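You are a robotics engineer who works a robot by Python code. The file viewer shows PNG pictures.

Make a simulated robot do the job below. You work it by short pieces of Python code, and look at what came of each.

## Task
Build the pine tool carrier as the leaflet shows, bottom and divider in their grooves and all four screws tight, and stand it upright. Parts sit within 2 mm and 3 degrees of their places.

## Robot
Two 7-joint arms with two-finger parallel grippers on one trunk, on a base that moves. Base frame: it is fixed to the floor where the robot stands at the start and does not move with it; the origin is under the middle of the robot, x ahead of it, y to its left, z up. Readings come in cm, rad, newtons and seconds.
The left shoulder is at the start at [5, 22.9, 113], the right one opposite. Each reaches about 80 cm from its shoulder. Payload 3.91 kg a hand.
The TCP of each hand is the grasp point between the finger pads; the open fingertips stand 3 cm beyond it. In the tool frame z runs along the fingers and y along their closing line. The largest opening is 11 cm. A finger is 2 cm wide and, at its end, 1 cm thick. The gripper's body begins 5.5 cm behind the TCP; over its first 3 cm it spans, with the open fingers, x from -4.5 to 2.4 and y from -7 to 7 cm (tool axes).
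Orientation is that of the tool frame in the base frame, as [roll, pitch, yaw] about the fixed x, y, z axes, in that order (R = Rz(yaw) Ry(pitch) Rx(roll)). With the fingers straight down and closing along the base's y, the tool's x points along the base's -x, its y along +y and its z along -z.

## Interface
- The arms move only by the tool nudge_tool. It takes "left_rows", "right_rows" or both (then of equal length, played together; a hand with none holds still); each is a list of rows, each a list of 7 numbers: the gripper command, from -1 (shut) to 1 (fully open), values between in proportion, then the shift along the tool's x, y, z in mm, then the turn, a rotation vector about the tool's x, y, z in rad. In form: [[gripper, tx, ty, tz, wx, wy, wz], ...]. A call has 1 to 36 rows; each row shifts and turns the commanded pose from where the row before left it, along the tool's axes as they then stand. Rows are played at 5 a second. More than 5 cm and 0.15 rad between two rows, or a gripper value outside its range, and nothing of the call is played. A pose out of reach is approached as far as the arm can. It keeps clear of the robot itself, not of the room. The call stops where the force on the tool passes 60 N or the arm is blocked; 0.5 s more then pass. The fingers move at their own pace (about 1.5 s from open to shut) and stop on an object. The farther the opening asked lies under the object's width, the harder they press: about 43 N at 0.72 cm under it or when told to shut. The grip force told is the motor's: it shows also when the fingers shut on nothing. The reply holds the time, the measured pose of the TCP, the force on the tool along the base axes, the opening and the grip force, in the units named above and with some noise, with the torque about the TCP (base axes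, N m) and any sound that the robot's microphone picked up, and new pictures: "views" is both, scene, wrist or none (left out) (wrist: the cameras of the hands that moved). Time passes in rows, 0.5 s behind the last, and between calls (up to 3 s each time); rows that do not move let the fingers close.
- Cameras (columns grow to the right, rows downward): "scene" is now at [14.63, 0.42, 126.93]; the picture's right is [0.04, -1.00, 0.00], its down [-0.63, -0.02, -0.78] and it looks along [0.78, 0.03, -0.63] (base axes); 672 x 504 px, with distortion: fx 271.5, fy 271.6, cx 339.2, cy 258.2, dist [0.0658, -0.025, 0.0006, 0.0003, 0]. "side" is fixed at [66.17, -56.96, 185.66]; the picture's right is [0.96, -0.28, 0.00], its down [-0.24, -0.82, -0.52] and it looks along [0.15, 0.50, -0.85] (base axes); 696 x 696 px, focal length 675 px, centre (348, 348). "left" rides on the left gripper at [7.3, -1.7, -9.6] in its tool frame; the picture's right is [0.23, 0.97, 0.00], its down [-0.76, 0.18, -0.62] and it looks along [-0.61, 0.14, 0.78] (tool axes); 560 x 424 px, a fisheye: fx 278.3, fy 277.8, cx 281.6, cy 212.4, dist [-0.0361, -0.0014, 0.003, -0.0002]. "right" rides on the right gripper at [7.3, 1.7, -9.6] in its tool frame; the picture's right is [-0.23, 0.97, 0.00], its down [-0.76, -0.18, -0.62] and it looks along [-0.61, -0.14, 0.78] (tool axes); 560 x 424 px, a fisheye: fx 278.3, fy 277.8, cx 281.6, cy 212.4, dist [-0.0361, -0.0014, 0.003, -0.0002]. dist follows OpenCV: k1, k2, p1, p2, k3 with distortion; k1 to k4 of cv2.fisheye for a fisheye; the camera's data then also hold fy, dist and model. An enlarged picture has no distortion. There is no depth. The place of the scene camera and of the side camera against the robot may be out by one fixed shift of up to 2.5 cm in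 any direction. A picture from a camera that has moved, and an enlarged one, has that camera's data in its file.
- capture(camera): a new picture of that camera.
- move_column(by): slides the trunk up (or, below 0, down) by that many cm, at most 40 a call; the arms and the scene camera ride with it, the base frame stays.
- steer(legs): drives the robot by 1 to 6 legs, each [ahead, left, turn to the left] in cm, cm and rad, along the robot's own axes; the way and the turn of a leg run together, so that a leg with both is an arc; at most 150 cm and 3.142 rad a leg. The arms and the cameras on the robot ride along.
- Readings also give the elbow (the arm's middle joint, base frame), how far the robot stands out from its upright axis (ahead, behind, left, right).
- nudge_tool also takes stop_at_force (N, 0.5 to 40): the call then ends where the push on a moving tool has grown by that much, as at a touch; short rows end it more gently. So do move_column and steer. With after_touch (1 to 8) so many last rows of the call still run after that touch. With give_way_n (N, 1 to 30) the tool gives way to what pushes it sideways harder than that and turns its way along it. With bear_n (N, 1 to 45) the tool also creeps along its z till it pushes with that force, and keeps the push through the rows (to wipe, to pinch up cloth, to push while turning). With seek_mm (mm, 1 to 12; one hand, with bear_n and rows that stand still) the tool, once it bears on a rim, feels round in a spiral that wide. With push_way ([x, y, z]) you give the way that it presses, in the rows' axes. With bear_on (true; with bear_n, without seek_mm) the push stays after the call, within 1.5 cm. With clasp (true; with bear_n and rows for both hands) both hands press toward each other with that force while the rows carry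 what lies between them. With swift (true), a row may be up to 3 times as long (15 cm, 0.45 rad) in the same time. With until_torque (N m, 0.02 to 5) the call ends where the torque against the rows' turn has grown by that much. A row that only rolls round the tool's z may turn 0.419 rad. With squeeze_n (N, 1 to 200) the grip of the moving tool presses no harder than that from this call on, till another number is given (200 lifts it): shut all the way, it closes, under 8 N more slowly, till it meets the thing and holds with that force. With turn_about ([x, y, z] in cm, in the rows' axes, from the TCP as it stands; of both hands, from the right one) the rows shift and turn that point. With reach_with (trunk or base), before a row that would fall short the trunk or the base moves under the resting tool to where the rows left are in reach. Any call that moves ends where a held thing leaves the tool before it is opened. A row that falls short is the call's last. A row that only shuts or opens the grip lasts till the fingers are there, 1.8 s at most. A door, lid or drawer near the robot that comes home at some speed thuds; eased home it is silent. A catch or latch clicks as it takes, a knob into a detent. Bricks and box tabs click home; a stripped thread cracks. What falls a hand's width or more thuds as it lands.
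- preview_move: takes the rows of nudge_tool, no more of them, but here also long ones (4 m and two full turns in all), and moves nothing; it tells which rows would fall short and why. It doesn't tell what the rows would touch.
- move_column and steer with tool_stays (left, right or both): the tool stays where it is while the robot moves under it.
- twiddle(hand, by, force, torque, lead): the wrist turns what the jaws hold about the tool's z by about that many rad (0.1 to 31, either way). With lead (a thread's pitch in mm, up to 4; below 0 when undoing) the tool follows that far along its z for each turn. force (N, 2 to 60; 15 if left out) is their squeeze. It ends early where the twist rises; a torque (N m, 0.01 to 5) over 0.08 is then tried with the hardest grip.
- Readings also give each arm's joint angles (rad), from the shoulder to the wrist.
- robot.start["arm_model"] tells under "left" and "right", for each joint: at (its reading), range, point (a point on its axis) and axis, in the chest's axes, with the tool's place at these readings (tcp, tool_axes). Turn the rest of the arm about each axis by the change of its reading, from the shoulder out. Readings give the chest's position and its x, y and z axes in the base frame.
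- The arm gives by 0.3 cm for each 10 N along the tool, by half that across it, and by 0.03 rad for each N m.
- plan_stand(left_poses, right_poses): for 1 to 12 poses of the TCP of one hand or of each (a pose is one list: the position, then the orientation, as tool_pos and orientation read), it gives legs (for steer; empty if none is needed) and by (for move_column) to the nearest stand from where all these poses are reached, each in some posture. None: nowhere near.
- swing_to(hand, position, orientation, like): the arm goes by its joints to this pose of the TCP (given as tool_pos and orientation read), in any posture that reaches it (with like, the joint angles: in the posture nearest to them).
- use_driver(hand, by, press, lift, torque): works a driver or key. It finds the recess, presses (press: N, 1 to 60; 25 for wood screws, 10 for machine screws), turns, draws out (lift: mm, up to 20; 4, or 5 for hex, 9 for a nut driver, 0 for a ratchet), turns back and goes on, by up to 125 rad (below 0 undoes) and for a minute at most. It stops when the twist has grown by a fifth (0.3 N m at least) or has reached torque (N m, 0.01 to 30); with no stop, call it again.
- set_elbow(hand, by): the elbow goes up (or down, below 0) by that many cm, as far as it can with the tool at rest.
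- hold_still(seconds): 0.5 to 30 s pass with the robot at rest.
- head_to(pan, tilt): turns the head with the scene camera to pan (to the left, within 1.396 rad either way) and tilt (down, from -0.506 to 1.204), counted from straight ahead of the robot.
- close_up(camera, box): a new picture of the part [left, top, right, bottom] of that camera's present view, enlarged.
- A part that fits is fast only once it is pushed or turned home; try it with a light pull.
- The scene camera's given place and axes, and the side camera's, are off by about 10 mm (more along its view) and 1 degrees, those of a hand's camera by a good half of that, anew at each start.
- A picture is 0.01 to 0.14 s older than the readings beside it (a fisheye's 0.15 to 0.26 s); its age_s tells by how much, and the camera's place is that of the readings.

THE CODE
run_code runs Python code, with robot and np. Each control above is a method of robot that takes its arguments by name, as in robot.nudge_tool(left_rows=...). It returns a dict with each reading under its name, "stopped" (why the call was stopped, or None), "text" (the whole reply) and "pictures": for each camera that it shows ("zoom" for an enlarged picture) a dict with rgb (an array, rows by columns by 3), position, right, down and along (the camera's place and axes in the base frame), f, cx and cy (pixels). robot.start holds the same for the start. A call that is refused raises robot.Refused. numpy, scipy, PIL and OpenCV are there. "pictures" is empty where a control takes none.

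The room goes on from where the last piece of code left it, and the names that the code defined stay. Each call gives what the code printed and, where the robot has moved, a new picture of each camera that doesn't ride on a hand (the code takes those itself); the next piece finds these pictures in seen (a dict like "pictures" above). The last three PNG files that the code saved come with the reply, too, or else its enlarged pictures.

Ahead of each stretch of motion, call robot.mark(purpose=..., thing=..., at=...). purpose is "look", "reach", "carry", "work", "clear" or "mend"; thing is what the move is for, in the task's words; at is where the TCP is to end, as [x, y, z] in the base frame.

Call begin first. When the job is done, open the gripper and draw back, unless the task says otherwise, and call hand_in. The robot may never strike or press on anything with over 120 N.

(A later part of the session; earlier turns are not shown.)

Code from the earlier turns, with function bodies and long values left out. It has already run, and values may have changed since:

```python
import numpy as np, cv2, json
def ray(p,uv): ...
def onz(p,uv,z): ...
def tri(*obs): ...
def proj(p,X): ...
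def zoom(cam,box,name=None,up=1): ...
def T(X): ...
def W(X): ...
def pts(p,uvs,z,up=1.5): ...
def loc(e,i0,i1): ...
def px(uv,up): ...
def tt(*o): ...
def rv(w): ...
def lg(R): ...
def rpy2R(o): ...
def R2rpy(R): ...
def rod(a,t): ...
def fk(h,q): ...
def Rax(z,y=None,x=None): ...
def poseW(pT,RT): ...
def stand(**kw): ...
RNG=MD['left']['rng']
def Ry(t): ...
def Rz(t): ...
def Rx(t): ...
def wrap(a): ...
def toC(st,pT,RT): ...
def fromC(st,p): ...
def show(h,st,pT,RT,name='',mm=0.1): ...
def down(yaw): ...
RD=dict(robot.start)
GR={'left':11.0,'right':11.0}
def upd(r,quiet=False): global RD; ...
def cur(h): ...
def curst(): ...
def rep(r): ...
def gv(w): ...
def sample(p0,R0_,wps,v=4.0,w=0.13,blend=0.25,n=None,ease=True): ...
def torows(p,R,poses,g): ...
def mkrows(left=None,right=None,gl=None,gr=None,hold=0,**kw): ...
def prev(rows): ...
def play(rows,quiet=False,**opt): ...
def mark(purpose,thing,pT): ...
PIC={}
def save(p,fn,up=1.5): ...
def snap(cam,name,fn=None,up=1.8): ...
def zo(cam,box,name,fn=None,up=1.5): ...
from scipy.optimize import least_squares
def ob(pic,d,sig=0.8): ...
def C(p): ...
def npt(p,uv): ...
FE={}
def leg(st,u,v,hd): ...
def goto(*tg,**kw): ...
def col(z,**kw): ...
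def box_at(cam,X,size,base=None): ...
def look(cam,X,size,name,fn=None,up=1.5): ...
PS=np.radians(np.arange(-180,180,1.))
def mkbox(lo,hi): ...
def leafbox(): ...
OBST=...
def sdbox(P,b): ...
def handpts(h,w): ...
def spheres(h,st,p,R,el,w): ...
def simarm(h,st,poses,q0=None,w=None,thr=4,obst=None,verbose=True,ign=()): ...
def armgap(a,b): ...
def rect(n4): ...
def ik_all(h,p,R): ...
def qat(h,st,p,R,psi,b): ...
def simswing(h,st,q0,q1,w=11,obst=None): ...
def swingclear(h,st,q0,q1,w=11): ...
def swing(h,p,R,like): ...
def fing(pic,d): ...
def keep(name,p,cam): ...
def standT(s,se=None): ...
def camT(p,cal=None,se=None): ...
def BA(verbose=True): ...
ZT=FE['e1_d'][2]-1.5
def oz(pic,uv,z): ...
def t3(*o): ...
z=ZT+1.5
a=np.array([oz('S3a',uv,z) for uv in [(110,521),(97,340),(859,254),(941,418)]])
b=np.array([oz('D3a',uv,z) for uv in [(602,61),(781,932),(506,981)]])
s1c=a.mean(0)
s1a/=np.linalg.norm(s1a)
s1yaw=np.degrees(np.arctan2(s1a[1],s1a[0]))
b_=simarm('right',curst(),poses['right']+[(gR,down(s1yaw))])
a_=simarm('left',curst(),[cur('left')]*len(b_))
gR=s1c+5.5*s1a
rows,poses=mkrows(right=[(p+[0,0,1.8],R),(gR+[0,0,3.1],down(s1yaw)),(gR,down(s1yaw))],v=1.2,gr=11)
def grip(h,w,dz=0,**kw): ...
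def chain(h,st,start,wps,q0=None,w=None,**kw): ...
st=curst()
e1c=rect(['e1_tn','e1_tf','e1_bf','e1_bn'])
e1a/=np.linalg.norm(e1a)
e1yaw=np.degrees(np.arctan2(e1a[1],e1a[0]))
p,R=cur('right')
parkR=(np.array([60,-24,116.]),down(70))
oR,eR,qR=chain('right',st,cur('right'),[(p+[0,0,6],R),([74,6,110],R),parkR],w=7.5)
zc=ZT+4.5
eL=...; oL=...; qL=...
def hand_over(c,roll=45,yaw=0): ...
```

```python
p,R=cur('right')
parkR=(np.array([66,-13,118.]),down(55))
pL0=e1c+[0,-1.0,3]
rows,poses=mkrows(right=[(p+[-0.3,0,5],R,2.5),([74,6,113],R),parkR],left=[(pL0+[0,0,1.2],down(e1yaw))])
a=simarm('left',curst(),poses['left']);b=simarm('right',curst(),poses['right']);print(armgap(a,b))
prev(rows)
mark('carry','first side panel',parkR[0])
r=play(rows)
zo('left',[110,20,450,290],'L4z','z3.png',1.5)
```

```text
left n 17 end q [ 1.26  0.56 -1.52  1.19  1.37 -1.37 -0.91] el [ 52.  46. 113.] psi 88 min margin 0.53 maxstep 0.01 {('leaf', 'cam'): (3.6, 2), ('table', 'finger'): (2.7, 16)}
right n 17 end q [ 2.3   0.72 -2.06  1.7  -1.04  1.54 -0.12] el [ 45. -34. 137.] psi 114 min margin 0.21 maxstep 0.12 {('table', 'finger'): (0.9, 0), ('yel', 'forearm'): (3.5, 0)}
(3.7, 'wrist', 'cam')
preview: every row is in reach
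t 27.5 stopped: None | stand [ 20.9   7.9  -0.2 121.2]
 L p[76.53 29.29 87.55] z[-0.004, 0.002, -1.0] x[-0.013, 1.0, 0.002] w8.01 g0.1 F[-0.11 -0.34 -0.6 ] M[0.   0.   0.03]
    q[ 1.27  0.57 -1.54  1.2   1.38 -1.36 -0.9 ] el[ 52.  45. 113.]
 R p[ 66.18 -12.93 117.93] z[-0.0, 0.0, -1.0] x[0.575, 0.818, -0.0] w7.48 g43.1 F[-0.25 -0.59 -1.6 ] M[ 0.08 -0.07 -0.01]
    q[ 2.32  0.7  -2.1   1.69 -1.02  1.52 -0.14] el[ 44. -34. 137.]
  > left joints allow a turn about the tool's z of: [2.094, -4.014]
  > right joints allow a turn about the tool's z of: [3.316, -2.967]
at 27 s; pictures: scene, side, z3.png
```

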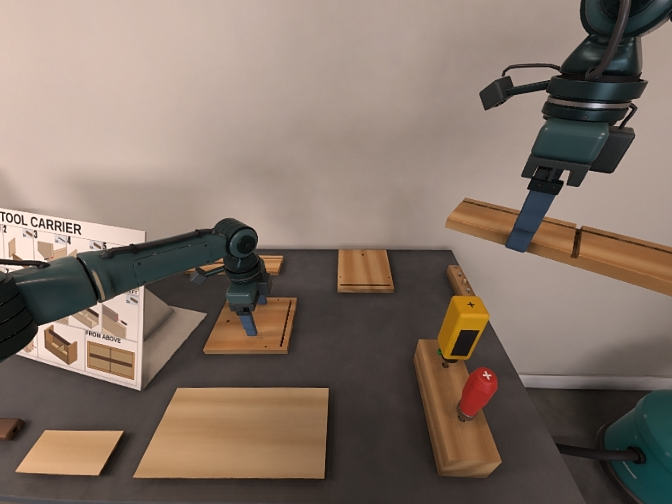

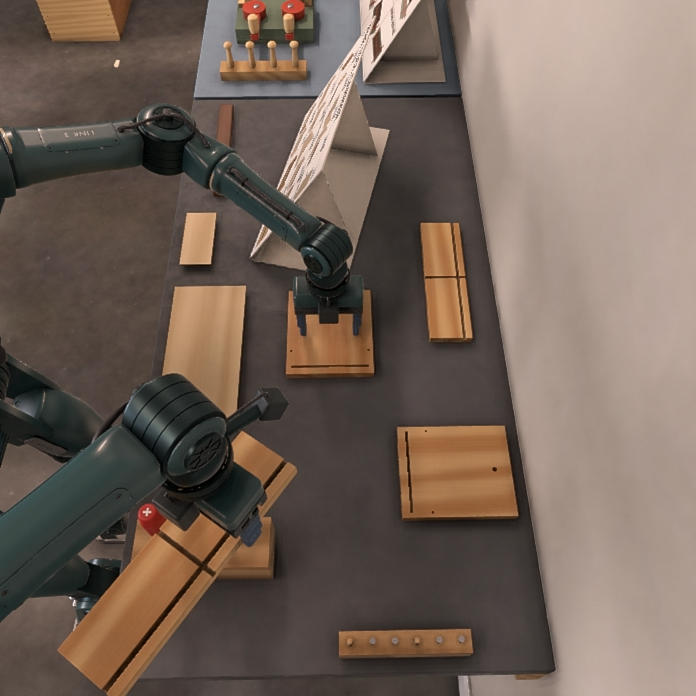

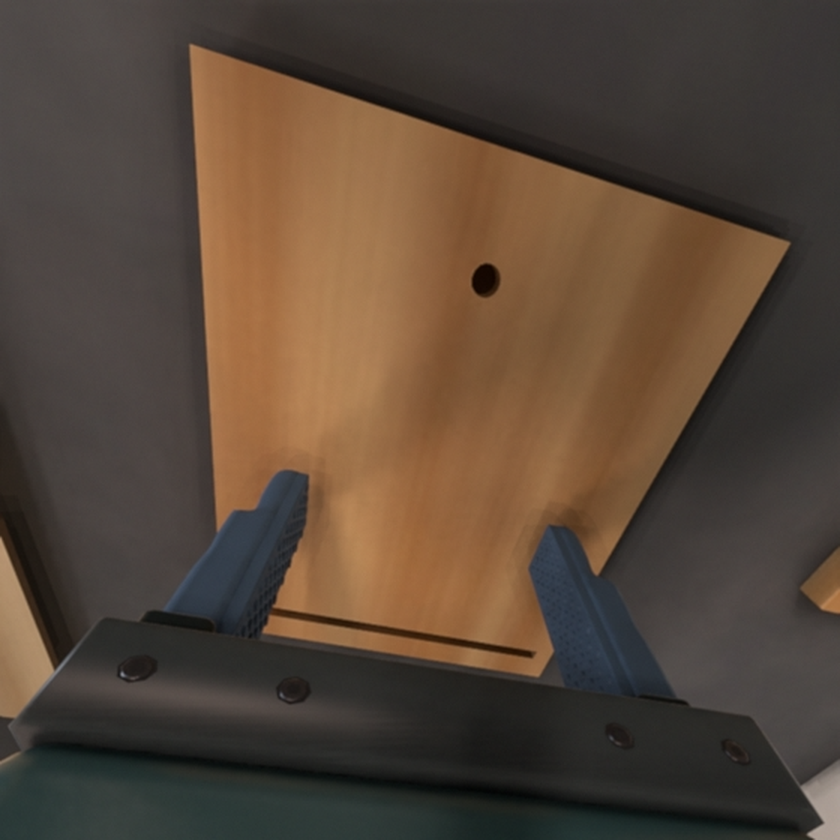

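```python
ob('L4z',dict(e1_tn=(190,43),e1_tf=(791,242),e1_d=(486,280),e1_bf=(540,677)),1.0)
BA(1)
zc=ZT+4.5
p,R=cur('left')
way=[([75.3,22,zc],down(112)),([74.5,11,zc],down(160)),([72.5,4.2,zc],down(180.3))]
OBST['end2']=mkbox([87.7,-3.5,ZT],[105.4,11.7,ZT+1.5])
for (pp,RR) in sample([p[0],p[1],zc],R,way)[::2]:
    cs=np.array([pp+RR@np.array([x,y,3.7]) for x in np.linspace(-7.6,9.9,8) for y in(-7.5,7.5)]+[pp+RR@np.array([x,y,3.7]) for x in (-7.6,9.9) for y in np.linspace(-7.5,7.5,6)])
    print(pp,{n:round(float(sdbox(cs,OBST[n]).min()),1) for n in('bottom','end2','block')})
mark('carry','first end panel',[75.3,22,zc])
r=play({'left_rows':[[gv(8),0,0,6,0,0,0],[gv(8),0,0,5,0,0,0],[gv(8),0,0,1,0,0,0]]},bear_n=12)
p,R=cur('left')
rows,poses=mkrows(left=[([75.3,22,p[2]],down(112))],v=1.6,w=0.08)
r=play(rows,bear_n=12)
zo('left',[110,20,450,290],'L5z','z3.png',1.5)
```

```text
side [-0.14  0.21  1.46] [0.15 0.39 0.29]
scene [-0.35 -0.07  0.6 ] [ 0.83 -0.23  0.3 ]
left [ 0.1   0.29 -0.84] [ 0.89 -0.23  0.14]
right [0.3  0.24 0.04] [ 0.14  0.17 -0.25]
shift [-0.26  0.53 -0.59] []
{0: ([0.0, 0.01], -0.01), 1: ([0.0, 0.0], 0.0)}
cost 43.0 rms mm 0.59 worst [('R1z', 's1_tr', 2.8), ('L1z', 's1_bl', 2.1), ('R1z', 'y_top', 1.7), ('L1z', 'd_fl', 1.6), ('L1z', 'e1_tf', 1.5), ('ZC3', 'e2_br', 1.4), ('ZC3', 'k_fl', 1.4), ('L1z', 'e1_d', 1.3)]
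[76.44 28.81 86.4 ] {'bottom': 7.2, 'end2': 10.4, 'block': 26.0}
[75.81 25.05 86.4 ] {'bottom': 4.9, 'end2': 8.2, 'block': 21.0}
[75.22 20.78 86.4 ] {'bottom': 2.6, 'end2': 6.2, 'block': 16.0}
[74.97 17.43 86.4 ] {'bottom': 1.4, 'end2': 5.3, 'block': 13.2}
[74.73 14.13 86.4 ] {'bottom': 1.0, 'end2': 4.6, 'block': 11.9}
[74.26 10.54 86.4 ] {'bottom': 3.1, 'end2': 4.8, 'block': 9.1}
[73.05  6.08 86.4 ] {'bottom': 2.3, 'end2': 6.5, 'block': 4.1}
[72.5  4.2 86.4] {'bottom': 1.3, 'end2': 7.6, 'block': 1.7}
t 28.4 stopped: None | stand [ 20.6   7.9  -0.1 121.2]
 L p[76.7  29.42 86.62] z[-0.001, -0.001, -1.0] x[-0.013, 1.0, -0.001] w8.0 g0.0 F[-1.36  1.48 21.7 ] M[0.08 0.36 0.  ]
    q[ 1.25  0.55 -1.53  1.16  1.37 -1.34 -0.92] el[ 52.  45. 113.]
 R p[ 66.03 -12.88 118.03] z[0.001, 0.002, -1.0] x[0.573, 0.819, 0.002] w7.48 g42.9 F[-0.01  0.41 -0.8 ] M[ 0.05 -0.05 -0.01]
    q[ 2.32  0.7  -2.1   1.69 -1.02  1.52 -0.14] el[ 44. -34. 137.]
  > left joints allow a turn about the tool's z of: [2.094, -4.014]
t 30.4 stopped: None | stand [ 20.9   8.1  -0.2 121.2]
 L p[75.33 22.19 86.5 ] z[-0.001, -0.0, -1.0] x[-0.364, 0.931, -0.0] w8.0 g0.5 F[-0.67  2.31 10.5 ] M[ 0.32 -0.41  0.08]
    q[ 1.23  0.44 -1.51  1.21  1.31 -1.38 -0.4 ] el[ 53.  42. 112.]
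 R p[ 66.26 -12.9  118.01] z[0.001, 0.002, -1.0] x[0.573, 0.819, 0.002] w7.48 g42.7 F[-0.66  0.12 -1.4 ] M[ 0.06 -0.02 -0.01]
    q[ 2.32  0.7  -2.1   1.69 -1.02  1.52 -0.14] el[ 44. -34. 137.]
  > left joints allow a turn about the tool's z of: [2.618, -3.491]
at 30 s; pictures: scene, side, z3.png
```

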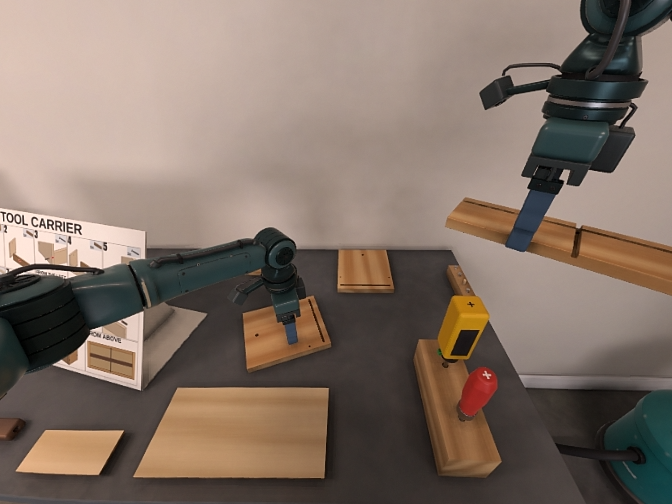

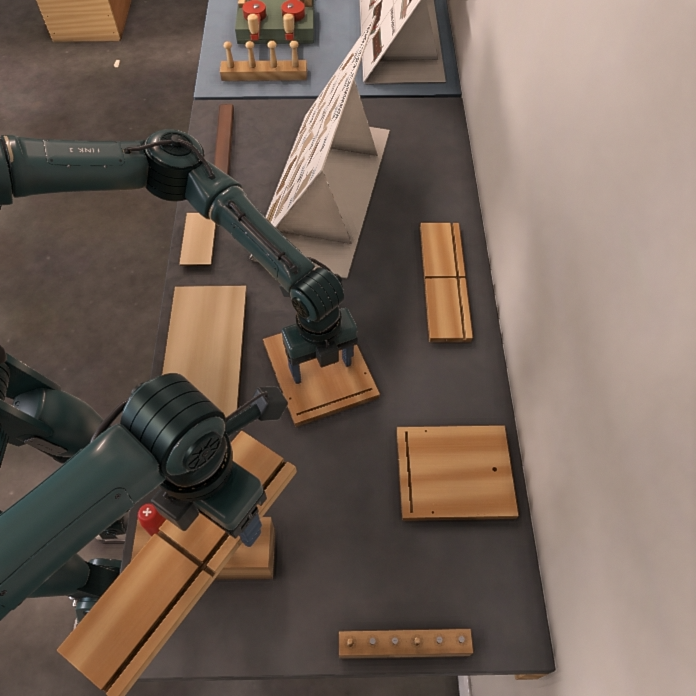

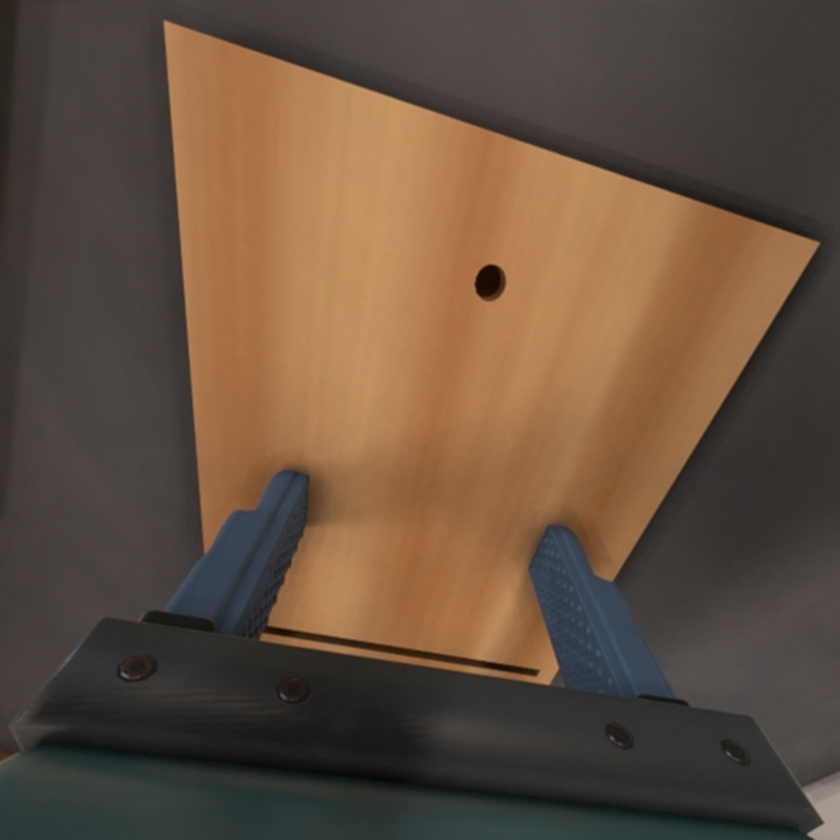

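```python
def intool(h,X): p,R=cur(h);return (np.array(X)-p)@R
a=np.array([oz('L5z',uv,ZT+1.55) for uv in [(164,20),(820,242),(490,283)]]);print(intool('left',a))
p,R=cur('left');zc=p[2]
rows,poses=mkrows(left=[([76.0,11,zc],down(160)),([73.8,3.55,zc],down(180.3))],v=2,w=0.1)
simarm('left',curst(),poses['left'])
mark('carry','first end panel',[73.8,3.55,zc])
r=play(rows,bear_n=12)
zo('left',[110,20,450,290],'L6z','z3.png',1.5)
```

```text
[[ 9.64 -7.44  3.06]
 [ 9.55  7.44  3.05]
 [ 7.   -0.    3.05]]
left n 15 end q [ 1.21 -0.08 -1.48  0.84  1.22 -1.42  0.94] el [ 55.  26. 111.] psi 88 min margin 0.32 maxstep 0.11 {('table', 'finger'): (1.6, 0)}
t 33.8 stopped: None | stand [ 20.9   8.1  -0.2 121.2]
 L p[73.8   3.32 86.59] z[0.004, -0.001, -1.0] x[-1.0, -0.009, -0.004] w7.95 g0.0 F[-0.17  0.58 11.8 ] M[ 0.14  0.1  -0.08]
    q[ 1.18 -0.09 -1.4   0.84  1.15 -1.45  0.93] el[ 55.  26. 110.]
 R p[ 66.23 -12.95 118.01] z[0.001, 0.002, -1.0] x[0.573, 0.819, 0.002] w7.48 g43.0 F[ 0.04  1.68 -1.1 ] M[ 0.09 -0.05  0.01]
    q[ 2.32  0.7  -2.1   1.69 -1.02  1.52 -0.14] el[ 44. -34. 137.]
  > left joints allow a turn about the tool's z of: [3.84, -2.094]
at 34 s; pictures: scene, side, z3.png
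```

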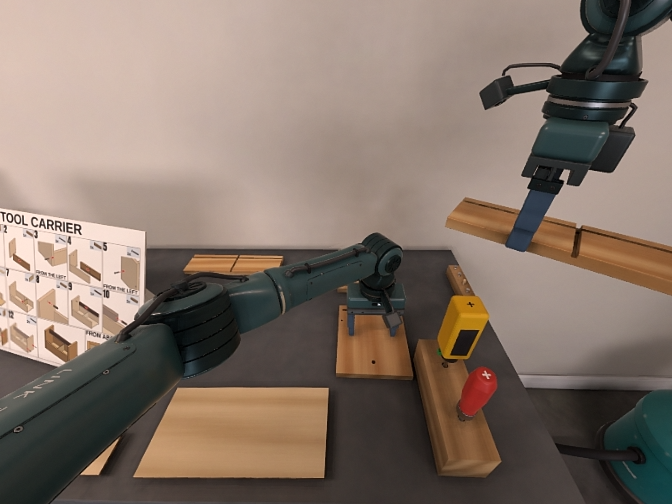

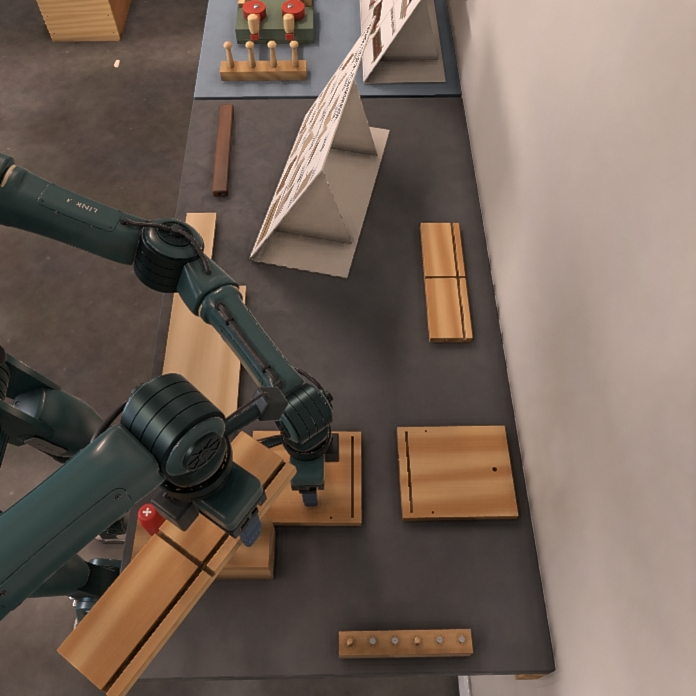

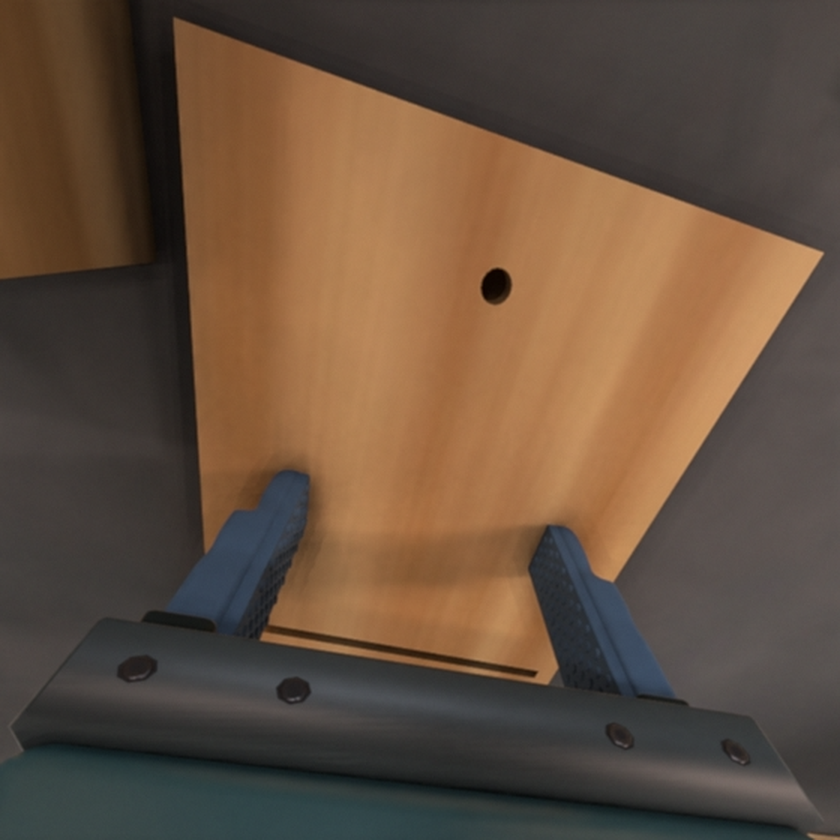

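```python
a=np.array([oz('L6z',uv,ZT+1.55) for uv in [(173,17),(823,254),(496,286)]]);print(a,intool('left',a))
snap('side','Dfull');print([oz('Dfull',uv,ZT) for uv in [(105,679),(195,98),(555,670)]], oz('S1b',(537,742),ZT), oz('R2z',(275,583),ZT),oz('R2z',(150,120),ZT))
p,R=cur('left');eyaw=np.degrees(np.arctan2(*(a[1]-a[0])[1::-1]))-90;print('end yaw',eyaw)
uedge=46.5
Rn=Rz(np.radians(0.3-eyaw))@R
tgt=np.array([uedge-5.0+9.6,3.45,p[2]])
rows,poses=mkrows(left=[([68,3.55,p[2]],Rn),(tgt,Rn)],v=2,w=0.1)
simarm('left',curst(),poses['left'])
```

```text
[[64.18 -3.85 83.45]
 [64.43 10.99 83.45]
 [66.86  3.55 83.45]] [[ 9.7  -7.08  3.11]
 [ 9.31  7.76  3.1 ]
 [ 6.95  0.29  3.11]]
[array([ 46.35, -25.05,  81.9 ]), array([45.2 , 95.34, 81.9 ]), array([107.77, -24.4 ,  81.9 ])] [45.34 34.23 81.9 ] [ 46.01 -24.95  81.9 ] [45.69  5.33 81.9 ]
end yaw -0.9828964597909078
left n 14 end q [ 0.97  0.15 -1.53  1.83  0.98 -1.67  1.67] el [ 52.  33. 104.] psi 83 min margin 0.32 maxstep 0.12 {('table', 'finger'): (1.7, 13), ('block', 'finger'): (2.6, 13), ('block', 'body'): (3.9, 13), ('yel', 'body'): (3.1, 6), ('yel', 'wrist'): (3.9, 6), ('bottom', 'finger'): (3.6, 7), ('red', 'body'): (3.1, 9)}
at 34 s; pictures: none, as the robot has not moved
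```

```python
OBST['table']=mkbox([45.8,-25.0,ZT-3],[107.8,96,ZT])
tgt=np.array([50.4,3.45,p[2]])
rows,poses=mkrows(left=[([68,3.55,p[2]],Rn),(tgt,Rn)],v=2,w=0.1)
mark('carry','first end panel',tgt)
r=play(rows,bear_n=12)
zo('left',[110,20,450,290],'L7z','z3.png',1.5)
```

```text
t 37.2 stopped: None | stand [ 21.    7.9  -0.2 121.1]
 L p[50.65  3.28 86.51] z[0.008, -0.0, -1.0] x[-0.999, -0.039, -0.008] w7.99 g0.1 F[ 3.39 -0.58 10.8 ] M[ 0.09 -0.   -0.04]
    q[ 0.93  0.15 -1.51  1.85  0.94 -1.7   1.68] el[ 51.  33. 103.]
 R p[ 66.2  -12.95 118.05] z[-0.001, 0.003, -1.0] x[0.573, 0.819, 0.002] w7.48 g43.2 F[ 0.36  0.21 -1.1 ] M[ 0.06 -0.06 -0.02]
    q[ 2.32  0.7  -2.1   1.69 -1.02  1.52 -0.14] el[ 44. -34. 137.]
  > left joints allow a turn about the tool's z of: [4.887, -1.745]
at 37 s; pictures: scene, side, z3.png
```

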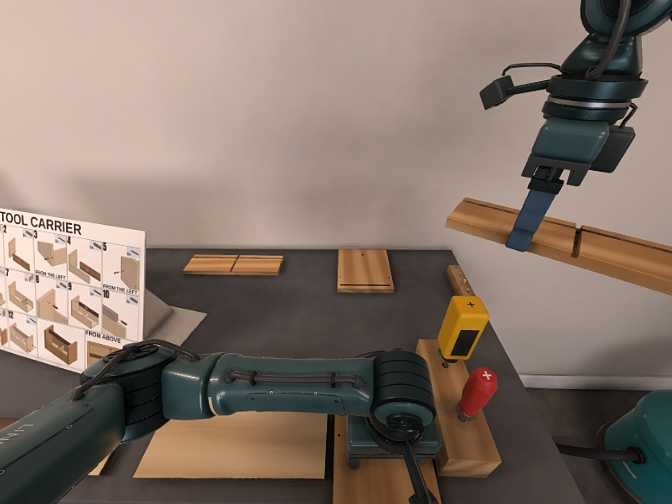

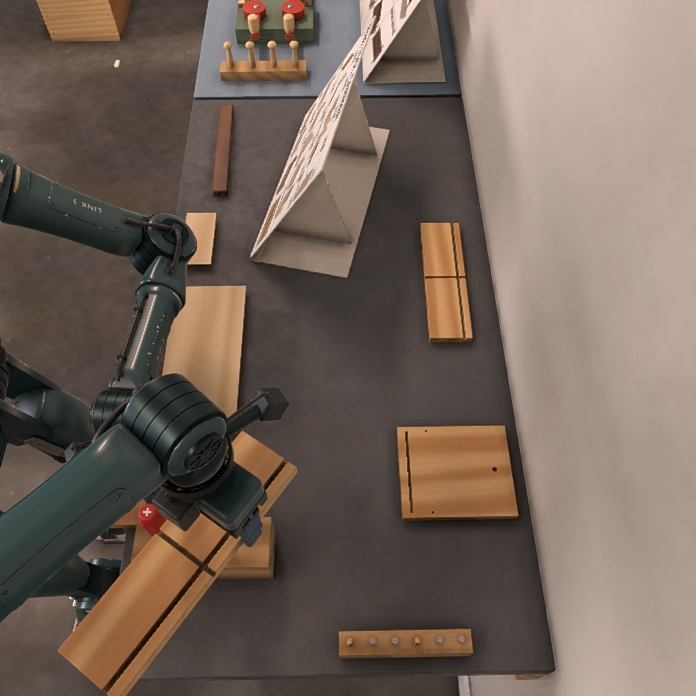

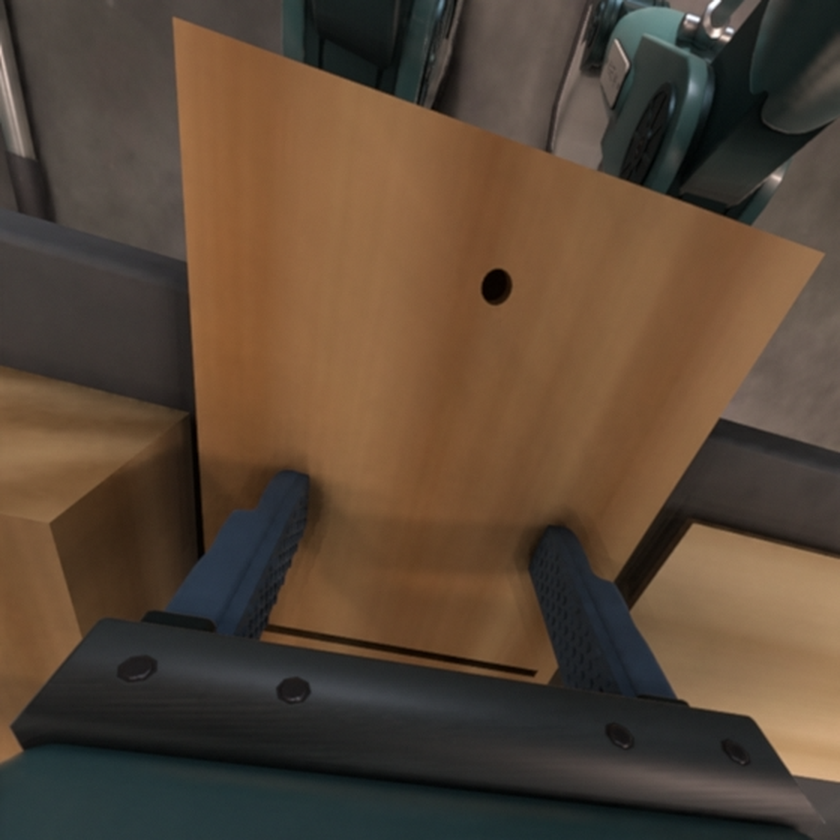

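```python
e1top=np.array([oz('L7z',uv,ZT+1.55) for uv in [(173,17),(823,254),(496,286)]]);print(e1top)
HELD={'left':None,'right':None}
def boxpts(lo,hi,r=0.75,step=2.0):
    ax=[np.linspace(a+r,b-r,max(int((b-a)/step),1)+(1 if b-a>2*r+.1 else 0)) if b-a>2*r+.1 else [(a+b)/2] for a,b in zip(lo,hi)]
    return np.array([[x,y,z,r,6] for x in ax[0] for y in ax[1] for z in ax[2]])
PN=['finger','body','wrist','cam','forearm','upper','held']
_hp=handpts
def handpts(h,w):
    S=_hp(h,w);return S if HELD[h] is None else np.vstack([S,HELD[h]])
def simarm(h,st,poses,q0=None,w=None,thr=4,obst=None,verbose=True,ign=()):
    q=np.array(RD[h+'_joint angles'] if q0 is None else q0,float);w=(RD[h+'_width'] if w is None else w);best={};out=[];mm=9;mj=0
    for k,(p,R) in enumerate(poses):
        r=ik_all(h,*toC(st,p,R))
        if r is None: print(h,'row',k,'out of reach');break
        Q,m,el=r;lim=np.minimum(Q-RNG[:,0],RNG[:,1]-Q)
        c=(((Q-q)**2)*np.array([2,2,1.5,1,1,1,.7])).sum(-1)+300*(np.maximum(0.06-lim,0)**2).sum(-1)
        i,b=np.unravel_index(c.argmin(),c.shape);mj=max(mj,np.abs(Q[i,b]-q).max());q=Q[i,b];e=fromC(st,el[i]);mm=min(mm,m[i,b])
        P,rad,kind=spheres(h,st,p,R,e,w);out.append((q,e,np.degrees(PS[i]),P,rad,kind))
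        for n,bx in {**(obst or OBST),'self':bodybox(st)}.items():
            d=sdbox(P,bx)-rad
            for kk in np.unique(kind):
                if n=='self' and kk==5: continue
                dd=d[kind==kk].min()
                if dd<thr and (n,PN[kk]) not in ign and dd<best.get((n,PN[kk]),(9,))[0]: best[(n,PN[kk])]=(round(float(dd),1),k)
    if verbose and out: print(h,'n',len(poses),'end q',q,'el',np.round(out[-1][1]),'psi',round(out[-1][2]),'min margin %.2f maxstep %.2f'%(mm,mj),best)
    return out
def bodybox(st): return (fromC(st,[1,0,-15]),Rz(np.radians(st[2])),np.array([12,15,35.]))
HELD['right']=boxpts([-18.6,-3.75,1.85],[8.4,3.75,3.35])
st=curst()
pr,Rr=hand_over((66,5,112),42,0)
zl=Rr[:,1];Rl=Rax(zl,x=-Rr[:,0]);pl=pr+Rr@np.array([-7.5,-0.9,2.6]);print(pl,zl)
p,R=cur('left')
wL=[(p+[0,0,5],R,2.5),([54,14,102],Rax([0,-.3,-1],x=[-1,0,0])),(pl-8*zl,Rl)]
wR=[([66,-8,118],Rx(0.2)@down(25)),(pr,Rr)]
rows,poses=mkrows(left=wL,right=wR,gl=lambda i,n:8 if i<4 else 4.5)
a=simarm('left',st,poses['left']);b=simarm('right',st,poses['right']);print(armgap(a,b),[armgap([x],[y])[0] for x,y in zip(a,b)])
o,e,q=chain('left',st,poses['left'][-1],[(pl,Rl)],q0=a[-1][0],w=4.5)
o,e,q=chain('left',st,e,[([66,20,105],down(180)),([74,23,ZT+4.65],down(180))],q0=q,w=1.5)
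prev(rows)
```

```text
[[41.16 -4.06 83.45]
 [40.94 10.81 83.45]
 [43.6   3.43 83.45]]
[ 58.5    7.41 110.67] [ 0.   -0.74 -0.67]
left n 13 end q [ 1.04  0.65 -0.64  2.11  1.72 -1.46  1.31] el [ 49.  49. 110.] psi 55 min margin 0.22 maxstep 0.12 {('table', 'finger'): (2.1, 0), ('block', 'finger'): (2.4, 0), ('red', 'body'): (3.1, 0), ('bottom', 'finger'): (3.9, 0)}
right n 13 end q [ 2.03  0.64 -2.01  1.8  -0.73  0.76  0.77] el [ 49. -32. 132.] psi 117 min margin 0.46 maxstep 0.12 {}
(1.6, 'finger', 'held') [13.7, 12.7, 11.5, 11.3, 12.1, 12.3, 11.6, 9.9, 7.5, 3.4, 1.6, 3.5, 4.3]
left n 4 end q [ 1.    0.54 -0.83  2.1   1.51 -1.34  1.34] el [ 50.  45. 107.] psi 62 min margin 0.40 maxstep 0.08 {}
left n 15 end q [ 1.04  0.45 -1.2   1.3   1.08 -1.55  0.77] el [ 51.  43. 107.] psi 72 min margin 0.09 maxstep 0.10 {('table', 'finger'): (1.6, 14)}
preview: every row is in reach
at 37 s; pictures: scene, side
```

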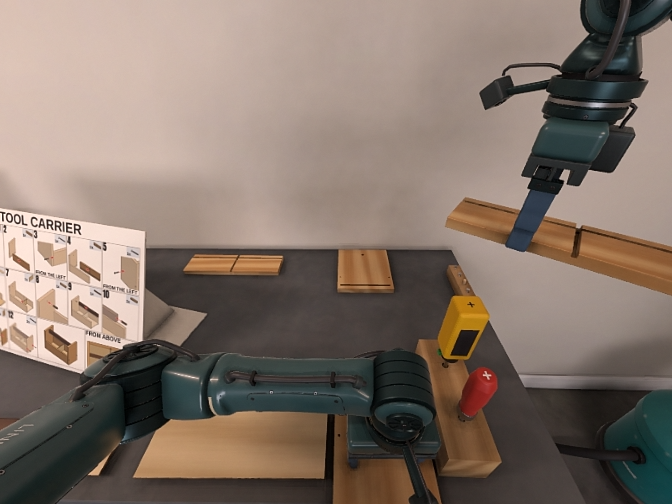

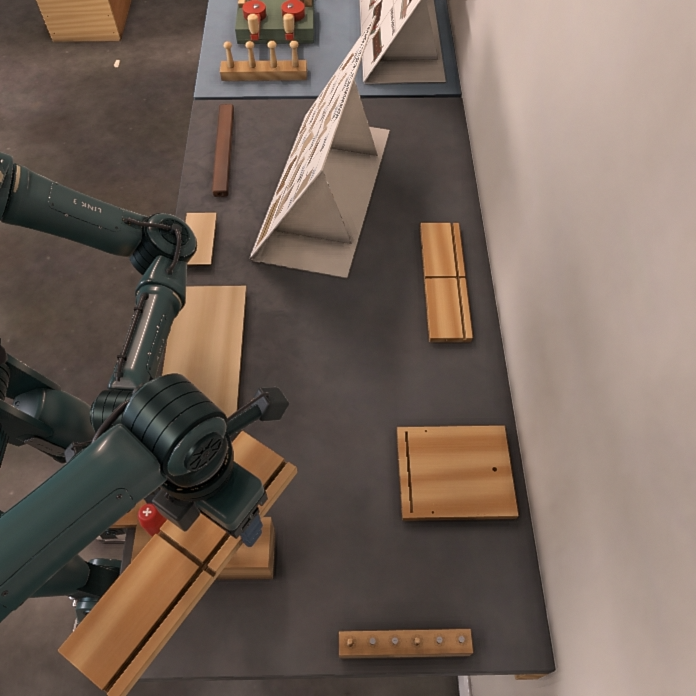

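```python
wL=[(p+[0,0,5],R,2.5),([54,19,104],Rax([0,-.4,-1],x=[-1,0,0])),(pl-9*zl,Rl)]
rows,poses=mkrows(left=wL,right=wR,gl=lambda i,n:8 if i<4 else 4.5)
a=simarm('left',st,poses['left']);b=simarm('right',st,poses['right']);print(armgap(a,b))
prev(rows)
mark('reach','first side panel (handover to the left hand)',pl)
r=play(rows)
zo('left',[110,20,450,290],'L8z','z3.png',1.5)
pr,Rr=cur('right')
def sidepts(p,R,x0,x1,y0,y1,z0,z1): return np.array([p+R@np.array([x,y,z]) for x in(x0,x1) for y in(y0,y1) for z in(z0,z1)])
SP=sidepts(pr,Rr,-18.6,8.4,-3.75,3.75,1.85,3.35)
look('scene',SP,15,'S4a','z1.png',1.6);look('side',SP,15,'D4a','z2.png',1.5)
```

```text
left n 14 end q [ 1.09  0.7  -0.67  2.11  1.77 -1.43  1.29] el [ 48.  50. 111.] psi 57 min margin 0.22 maxstep 0.13 {('table', 'finger'): (2.1, 0), ('block', 'finger'): (2.4, 0), ('red', 'body'): (3.1, 0), ('bottom', 'finger'): (3.9, 0)}
right n 14 end q [ 2.02  0.65 -1.99  1.8  -0.75  0.77  0.79] el [ 50. -32. 132.] psi 116 min margin 0.46 maxstep 0.11 {}
(3.0, 'finger', 'held')
preview: every row is in reach
t 40.4 stopped: None | stand [ 20.9   8.   -0.2 121.2]
 L p[ 58.57  14.24 116.15] z[-0.009, -0.744, -0.668] x[-1.0, 0.005, 0.007] w4.5 g0.0 F[-0.31  1.06  0.6 ] M[-0.01 -0.01 -0.01]
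    q[ 1.09  0.74 -0.71  2.11  1.79 -1.39  1.27] el[ 48.  50. 112.]
 R p[ 66.     4.99 111.92] z[0.002, 0.67, -0.743] x[1.0, -0.002, 0.001] w7.48 g42.4 F[-0.07  0.6  -1.4 ] M[-0.03 -0.09 -0.02]
    q[ 2.06  0.62 -2.05  1.8  -0.68  0.74  0.74] el[ 49. -32. 133.]
  > left joints allow a turn about the tool's z of: [4.189, -1.745]
  > right joints allow a turn about the tool's z of: [2.793, -4.014]
at 40 s; pictures: scene, side, z3.png, z1.png, z2.png
```

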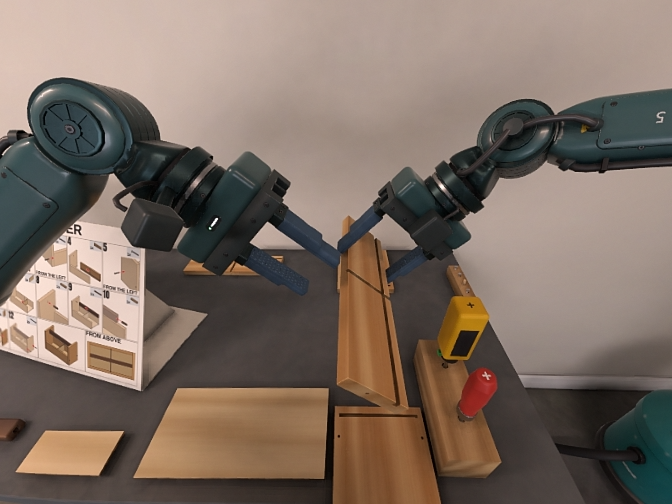

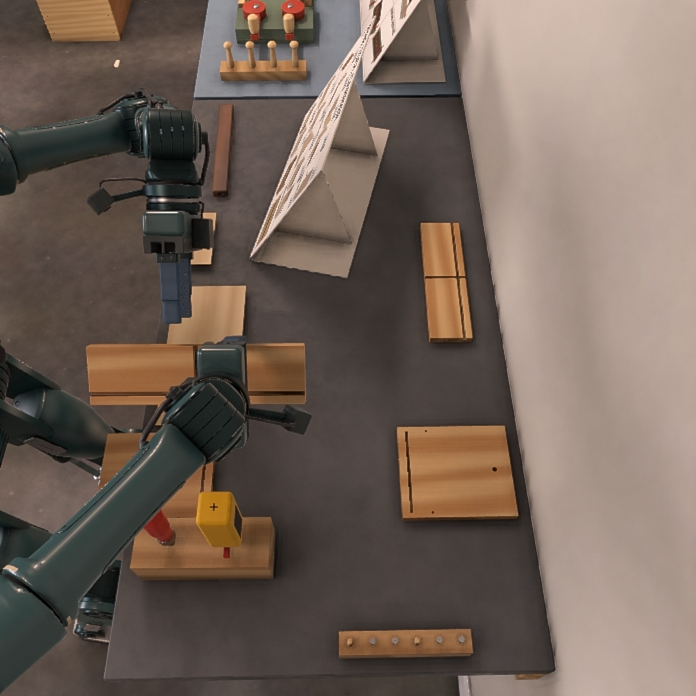

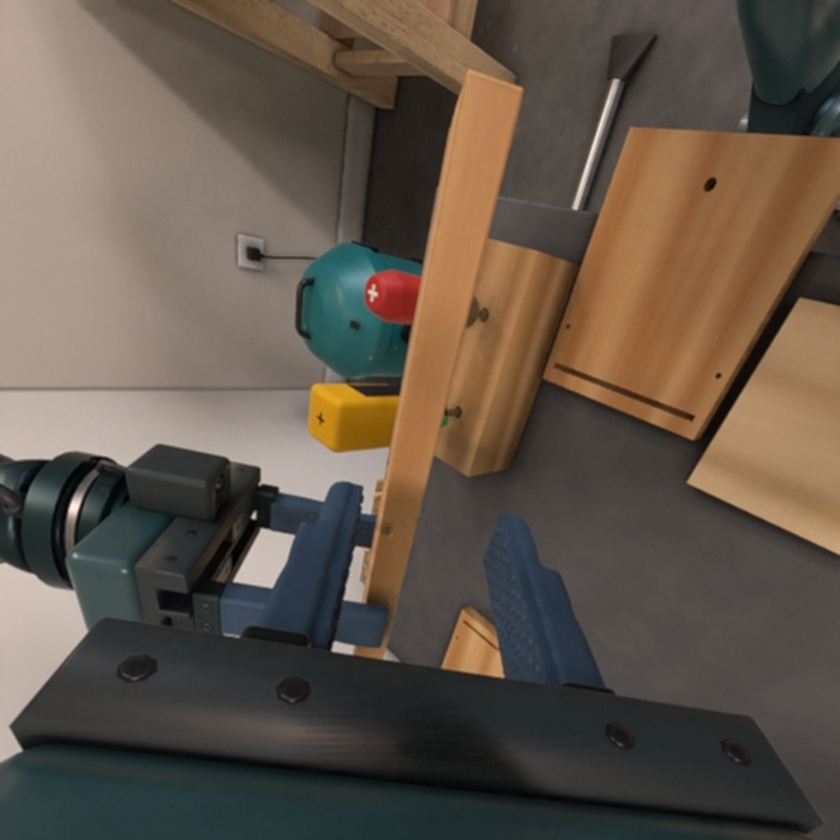

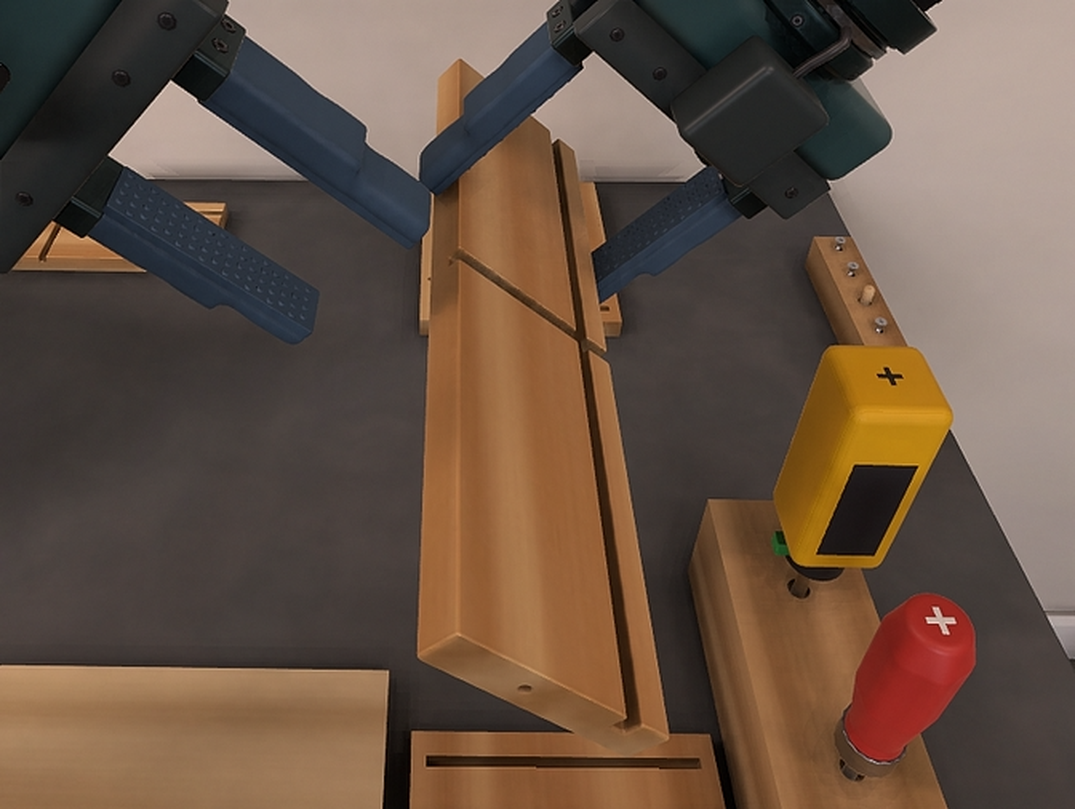

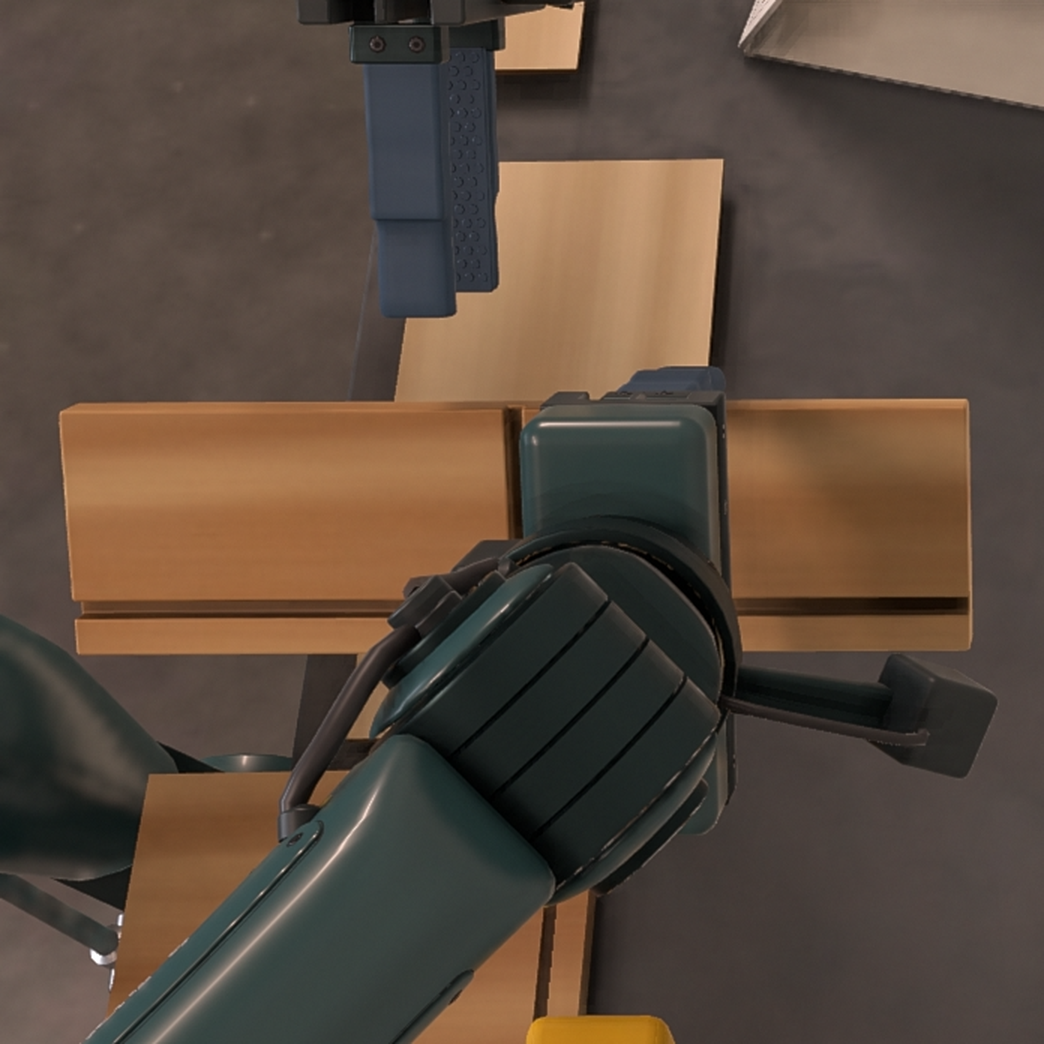

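```python
def fitpose(obs,p0,R0_,verbose=True,prior=None):
    # obs: list of (pic, model point, uv)
    cs=[C(o[0]) for o in obs];rs=[ray(c,px(o[2],PIC[o[0]].get('up',1))) for c,o in zip(cs,obs)]
    M=np.array([o[1] for o in obs],float);O=np.array([r[0] for r in rs]);Dd=np.array([r[1] for r in rs])
    def res(x,raw=False):
        X=p0+x[:3]+M@(rv(x[3:])@R0_).T-O;e=X-Dd*(X*Dd).sum(1)[:,None]
        if raw: return np.linalg.norm(e,axis=1)
        return np.concatenate([e.ravel()/0.04,x/(prior if prior is not None else np.array([5,5,5,.5,.5,.5]))])
    s=least_squares(res,np.zeros(6),loss='soft_l1',f_scale=2)
    if verbose: print('fit res mm',np.round(res(s.x,True)*10,1),'shift',s.x[:3],'rot deg',np.degrees(s.x[3:]))
    return p0+s.x[:3],rv(s.x[3:])@R0_
def rel(h,p,R):
    ph,Rh=cur(h);return Rh.T@(p-ph),Rh.T@R
pr,Rr=cur('right')
sp,sR=fitpose([('S4a',(-13.5,7.5,1.5),(458,633)),('S4a',(-13.5,7.5,0),(418,657)),('S4a',(-13.5,0,1.5),(668,739)),('S4a',(-13.5,0,0),(628,757)),('S4a',(-13.5,4.6,.75),(525,688)),('S4a',(13.5,7.5,1.5),(461,59)),('S4a',(13.5,0,1.5),(574,151)),
 ('D4a',(-13.5,7.5,1.5),(61,413)),('D4a',(-13.5,0,1.5),(77,653)),('D4a',(13.5,7.5,1.5),(968,402)),('D4a',(13.5,0,1.5),(971,648)),('L8z',(-13.5,7.5,1.5),(468,70)),('L8z',(-13.5,7.5,0),(523,88))],pr+Rr@np.array([-5.1,3.75,3.35]),Rr@np.diag([1.,-1,-1]))
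print(rel('right',sp,sR))
```

```text
fit res mm [0.7 0.3 1.  0.4 0.3 1.5 0.3 1.3 0.4 1.5 1.4 0.6 1. ] shift [-0.09 -0.07 -0.02] rot deg [0.64 0.32 0.24]
(array([-5.19,  3.81,  3.32]), array([[ 1.  ,  0.  ,  0.01],
       [ 0.  , -1.  ,  0.01],
       [ 0.01, -0.01, -1.  ]]))
at 40 s; pictures: none, as the robot has not moved
```

```python
pl=sp+sR@np.array([-2.3,4.65,0.75]);Rl=Rax(-sR[:,1],x=-sR[:,0])
rows,poses=mkrows(left=[(pl-5*Rl[:,2],Rl),(pl,Rl)],v=2)
mark('reach','first side panel (handover to the left hand)',pl)
r=play(rows,quiet=True)
print(r['stopped'],cur('left')[0]-pl,np.degrees(lg(Rl.T@cur('left')[1])))
if not r['stopped']: grip('left',0)
```

```text
None [-0.09 -0.01 -0.15] [ 0.03  0.08 -0.19]
t 43.1 stopped: None | stand [ 21.    8.   -0.2 121.2]
 L p[ 58.56   7.25 110.61] z[-0.002, -0.737, -0.676] x[-1.0, -0.003, 0.006] w1.46 g43.0 F[-0.15 -0.56  0.7 ] M[-0.34 -0.07 -0.05]
    q[ 1.04  0.57 -0.89  2.1   1.53 -1.29  1.35] el[ 50.  46. 109.]
 R p[ 66.01   5.   111.92] z[-0.0, 0.676, -0.737] x[1.0, 0.0, 0.0] w7.48 g43.0 F[ 0.04  1.68 -1.9 ] M[ 0.3  -0.03  0.03]
    q[ 2.05  0.63 -2.04  1.8  -0.68  0.74  0.73] el[ 49. -32. 133.]
  > left joints allow a turn about the tool's z of: [4.363, -1.571]
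at 43 s; pictures: scene, side
```

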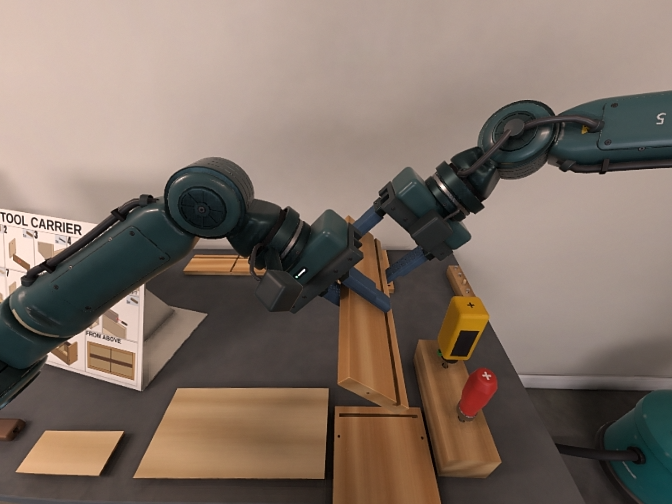

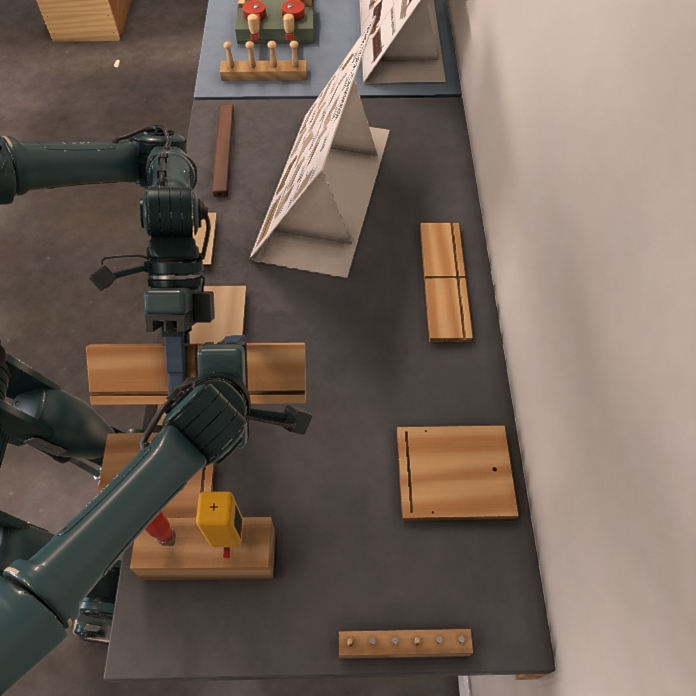

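```python
gs=rel('left',sp,sR);print(gs)
pr,Rr=cur('right')
mark('clear','first side panel',pr-6*Rr[:,2])
r=play({'right_rows':[[gv(10.5),0,0,0,0,0,0]]},quiet=True)
HELD['right']=None;HELD['left']=boxpts([-15.8,-.75,-2.85],[11.2,.75,4.65])
def place(gs,p,R): # hand pose that puts the object at p,R
    Rh=R@gs[1].T;return p-Rh@gs[0],Rh
Rs=np.array([[1.,0,0],[0,0,-1],[0,1,0]]) # X=+u, Y=up, Z(grooved face)=-v
pS,RS=place(gs,np.array([76.5,23.5,ZT+0.05]),Rs);print(pS,RS)
p,R=cur('left')
wL=[(p+[0,3,-1.5],R,2),([68,21,101],RS),(pS+[0,0,4],RS),(pS+[0,0,1],RS,2)]
wR=[(pr-7*Rr[:,2],Rr),([56,-21,119],down(50))]
rows,poses=mkrows(left=wL,right=wR)
a=simarm('left',curst(),poses['left']);b=simarm('right',curst(),poses['right']);print([armgap([x],[y]) for x,y in zip(a,b)][:5])
prev(rows)
```

```text
(array([-2.27,  0.79,  4.61]), array([[-1.,  0.,  0.],
       [-0., -0., -1.],
       [-0., -1.,  0.]]))
[74.23 22.72 86.57] [[-1. -0. -0.]
 [-0.  1. -0.]
 [ 0. -0. -1.]]
left n 15 end q [ 1.08  0.45 -1.23  1.3   1.12 -1.55  0.78] el [ 52.  43. 108.] psi 74 min margin 0.20 maxstep 0.11 {('bottom', 'held'): (1.7, 14), ('table', 'held'): (1.0, 14), ('table', 'finger'): (2.7, 14)}
right n 15 end q [ 2.44  1.14 -2.    2.05 -1.1   1.75  0.  ] el [ 36. -42. 132.] psi 86 min margin 0.26 maxstep 0.10 {}
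[(1.6, 'held', 'finger'), (2.4, 'body', 'finger'), (2.9, 'body', 'finger'), (5.4, 'body', 'finger'), (8.3, 'body', 'finger')]
preview: every row is in reach
at 44 s; pictures: scene, side
```

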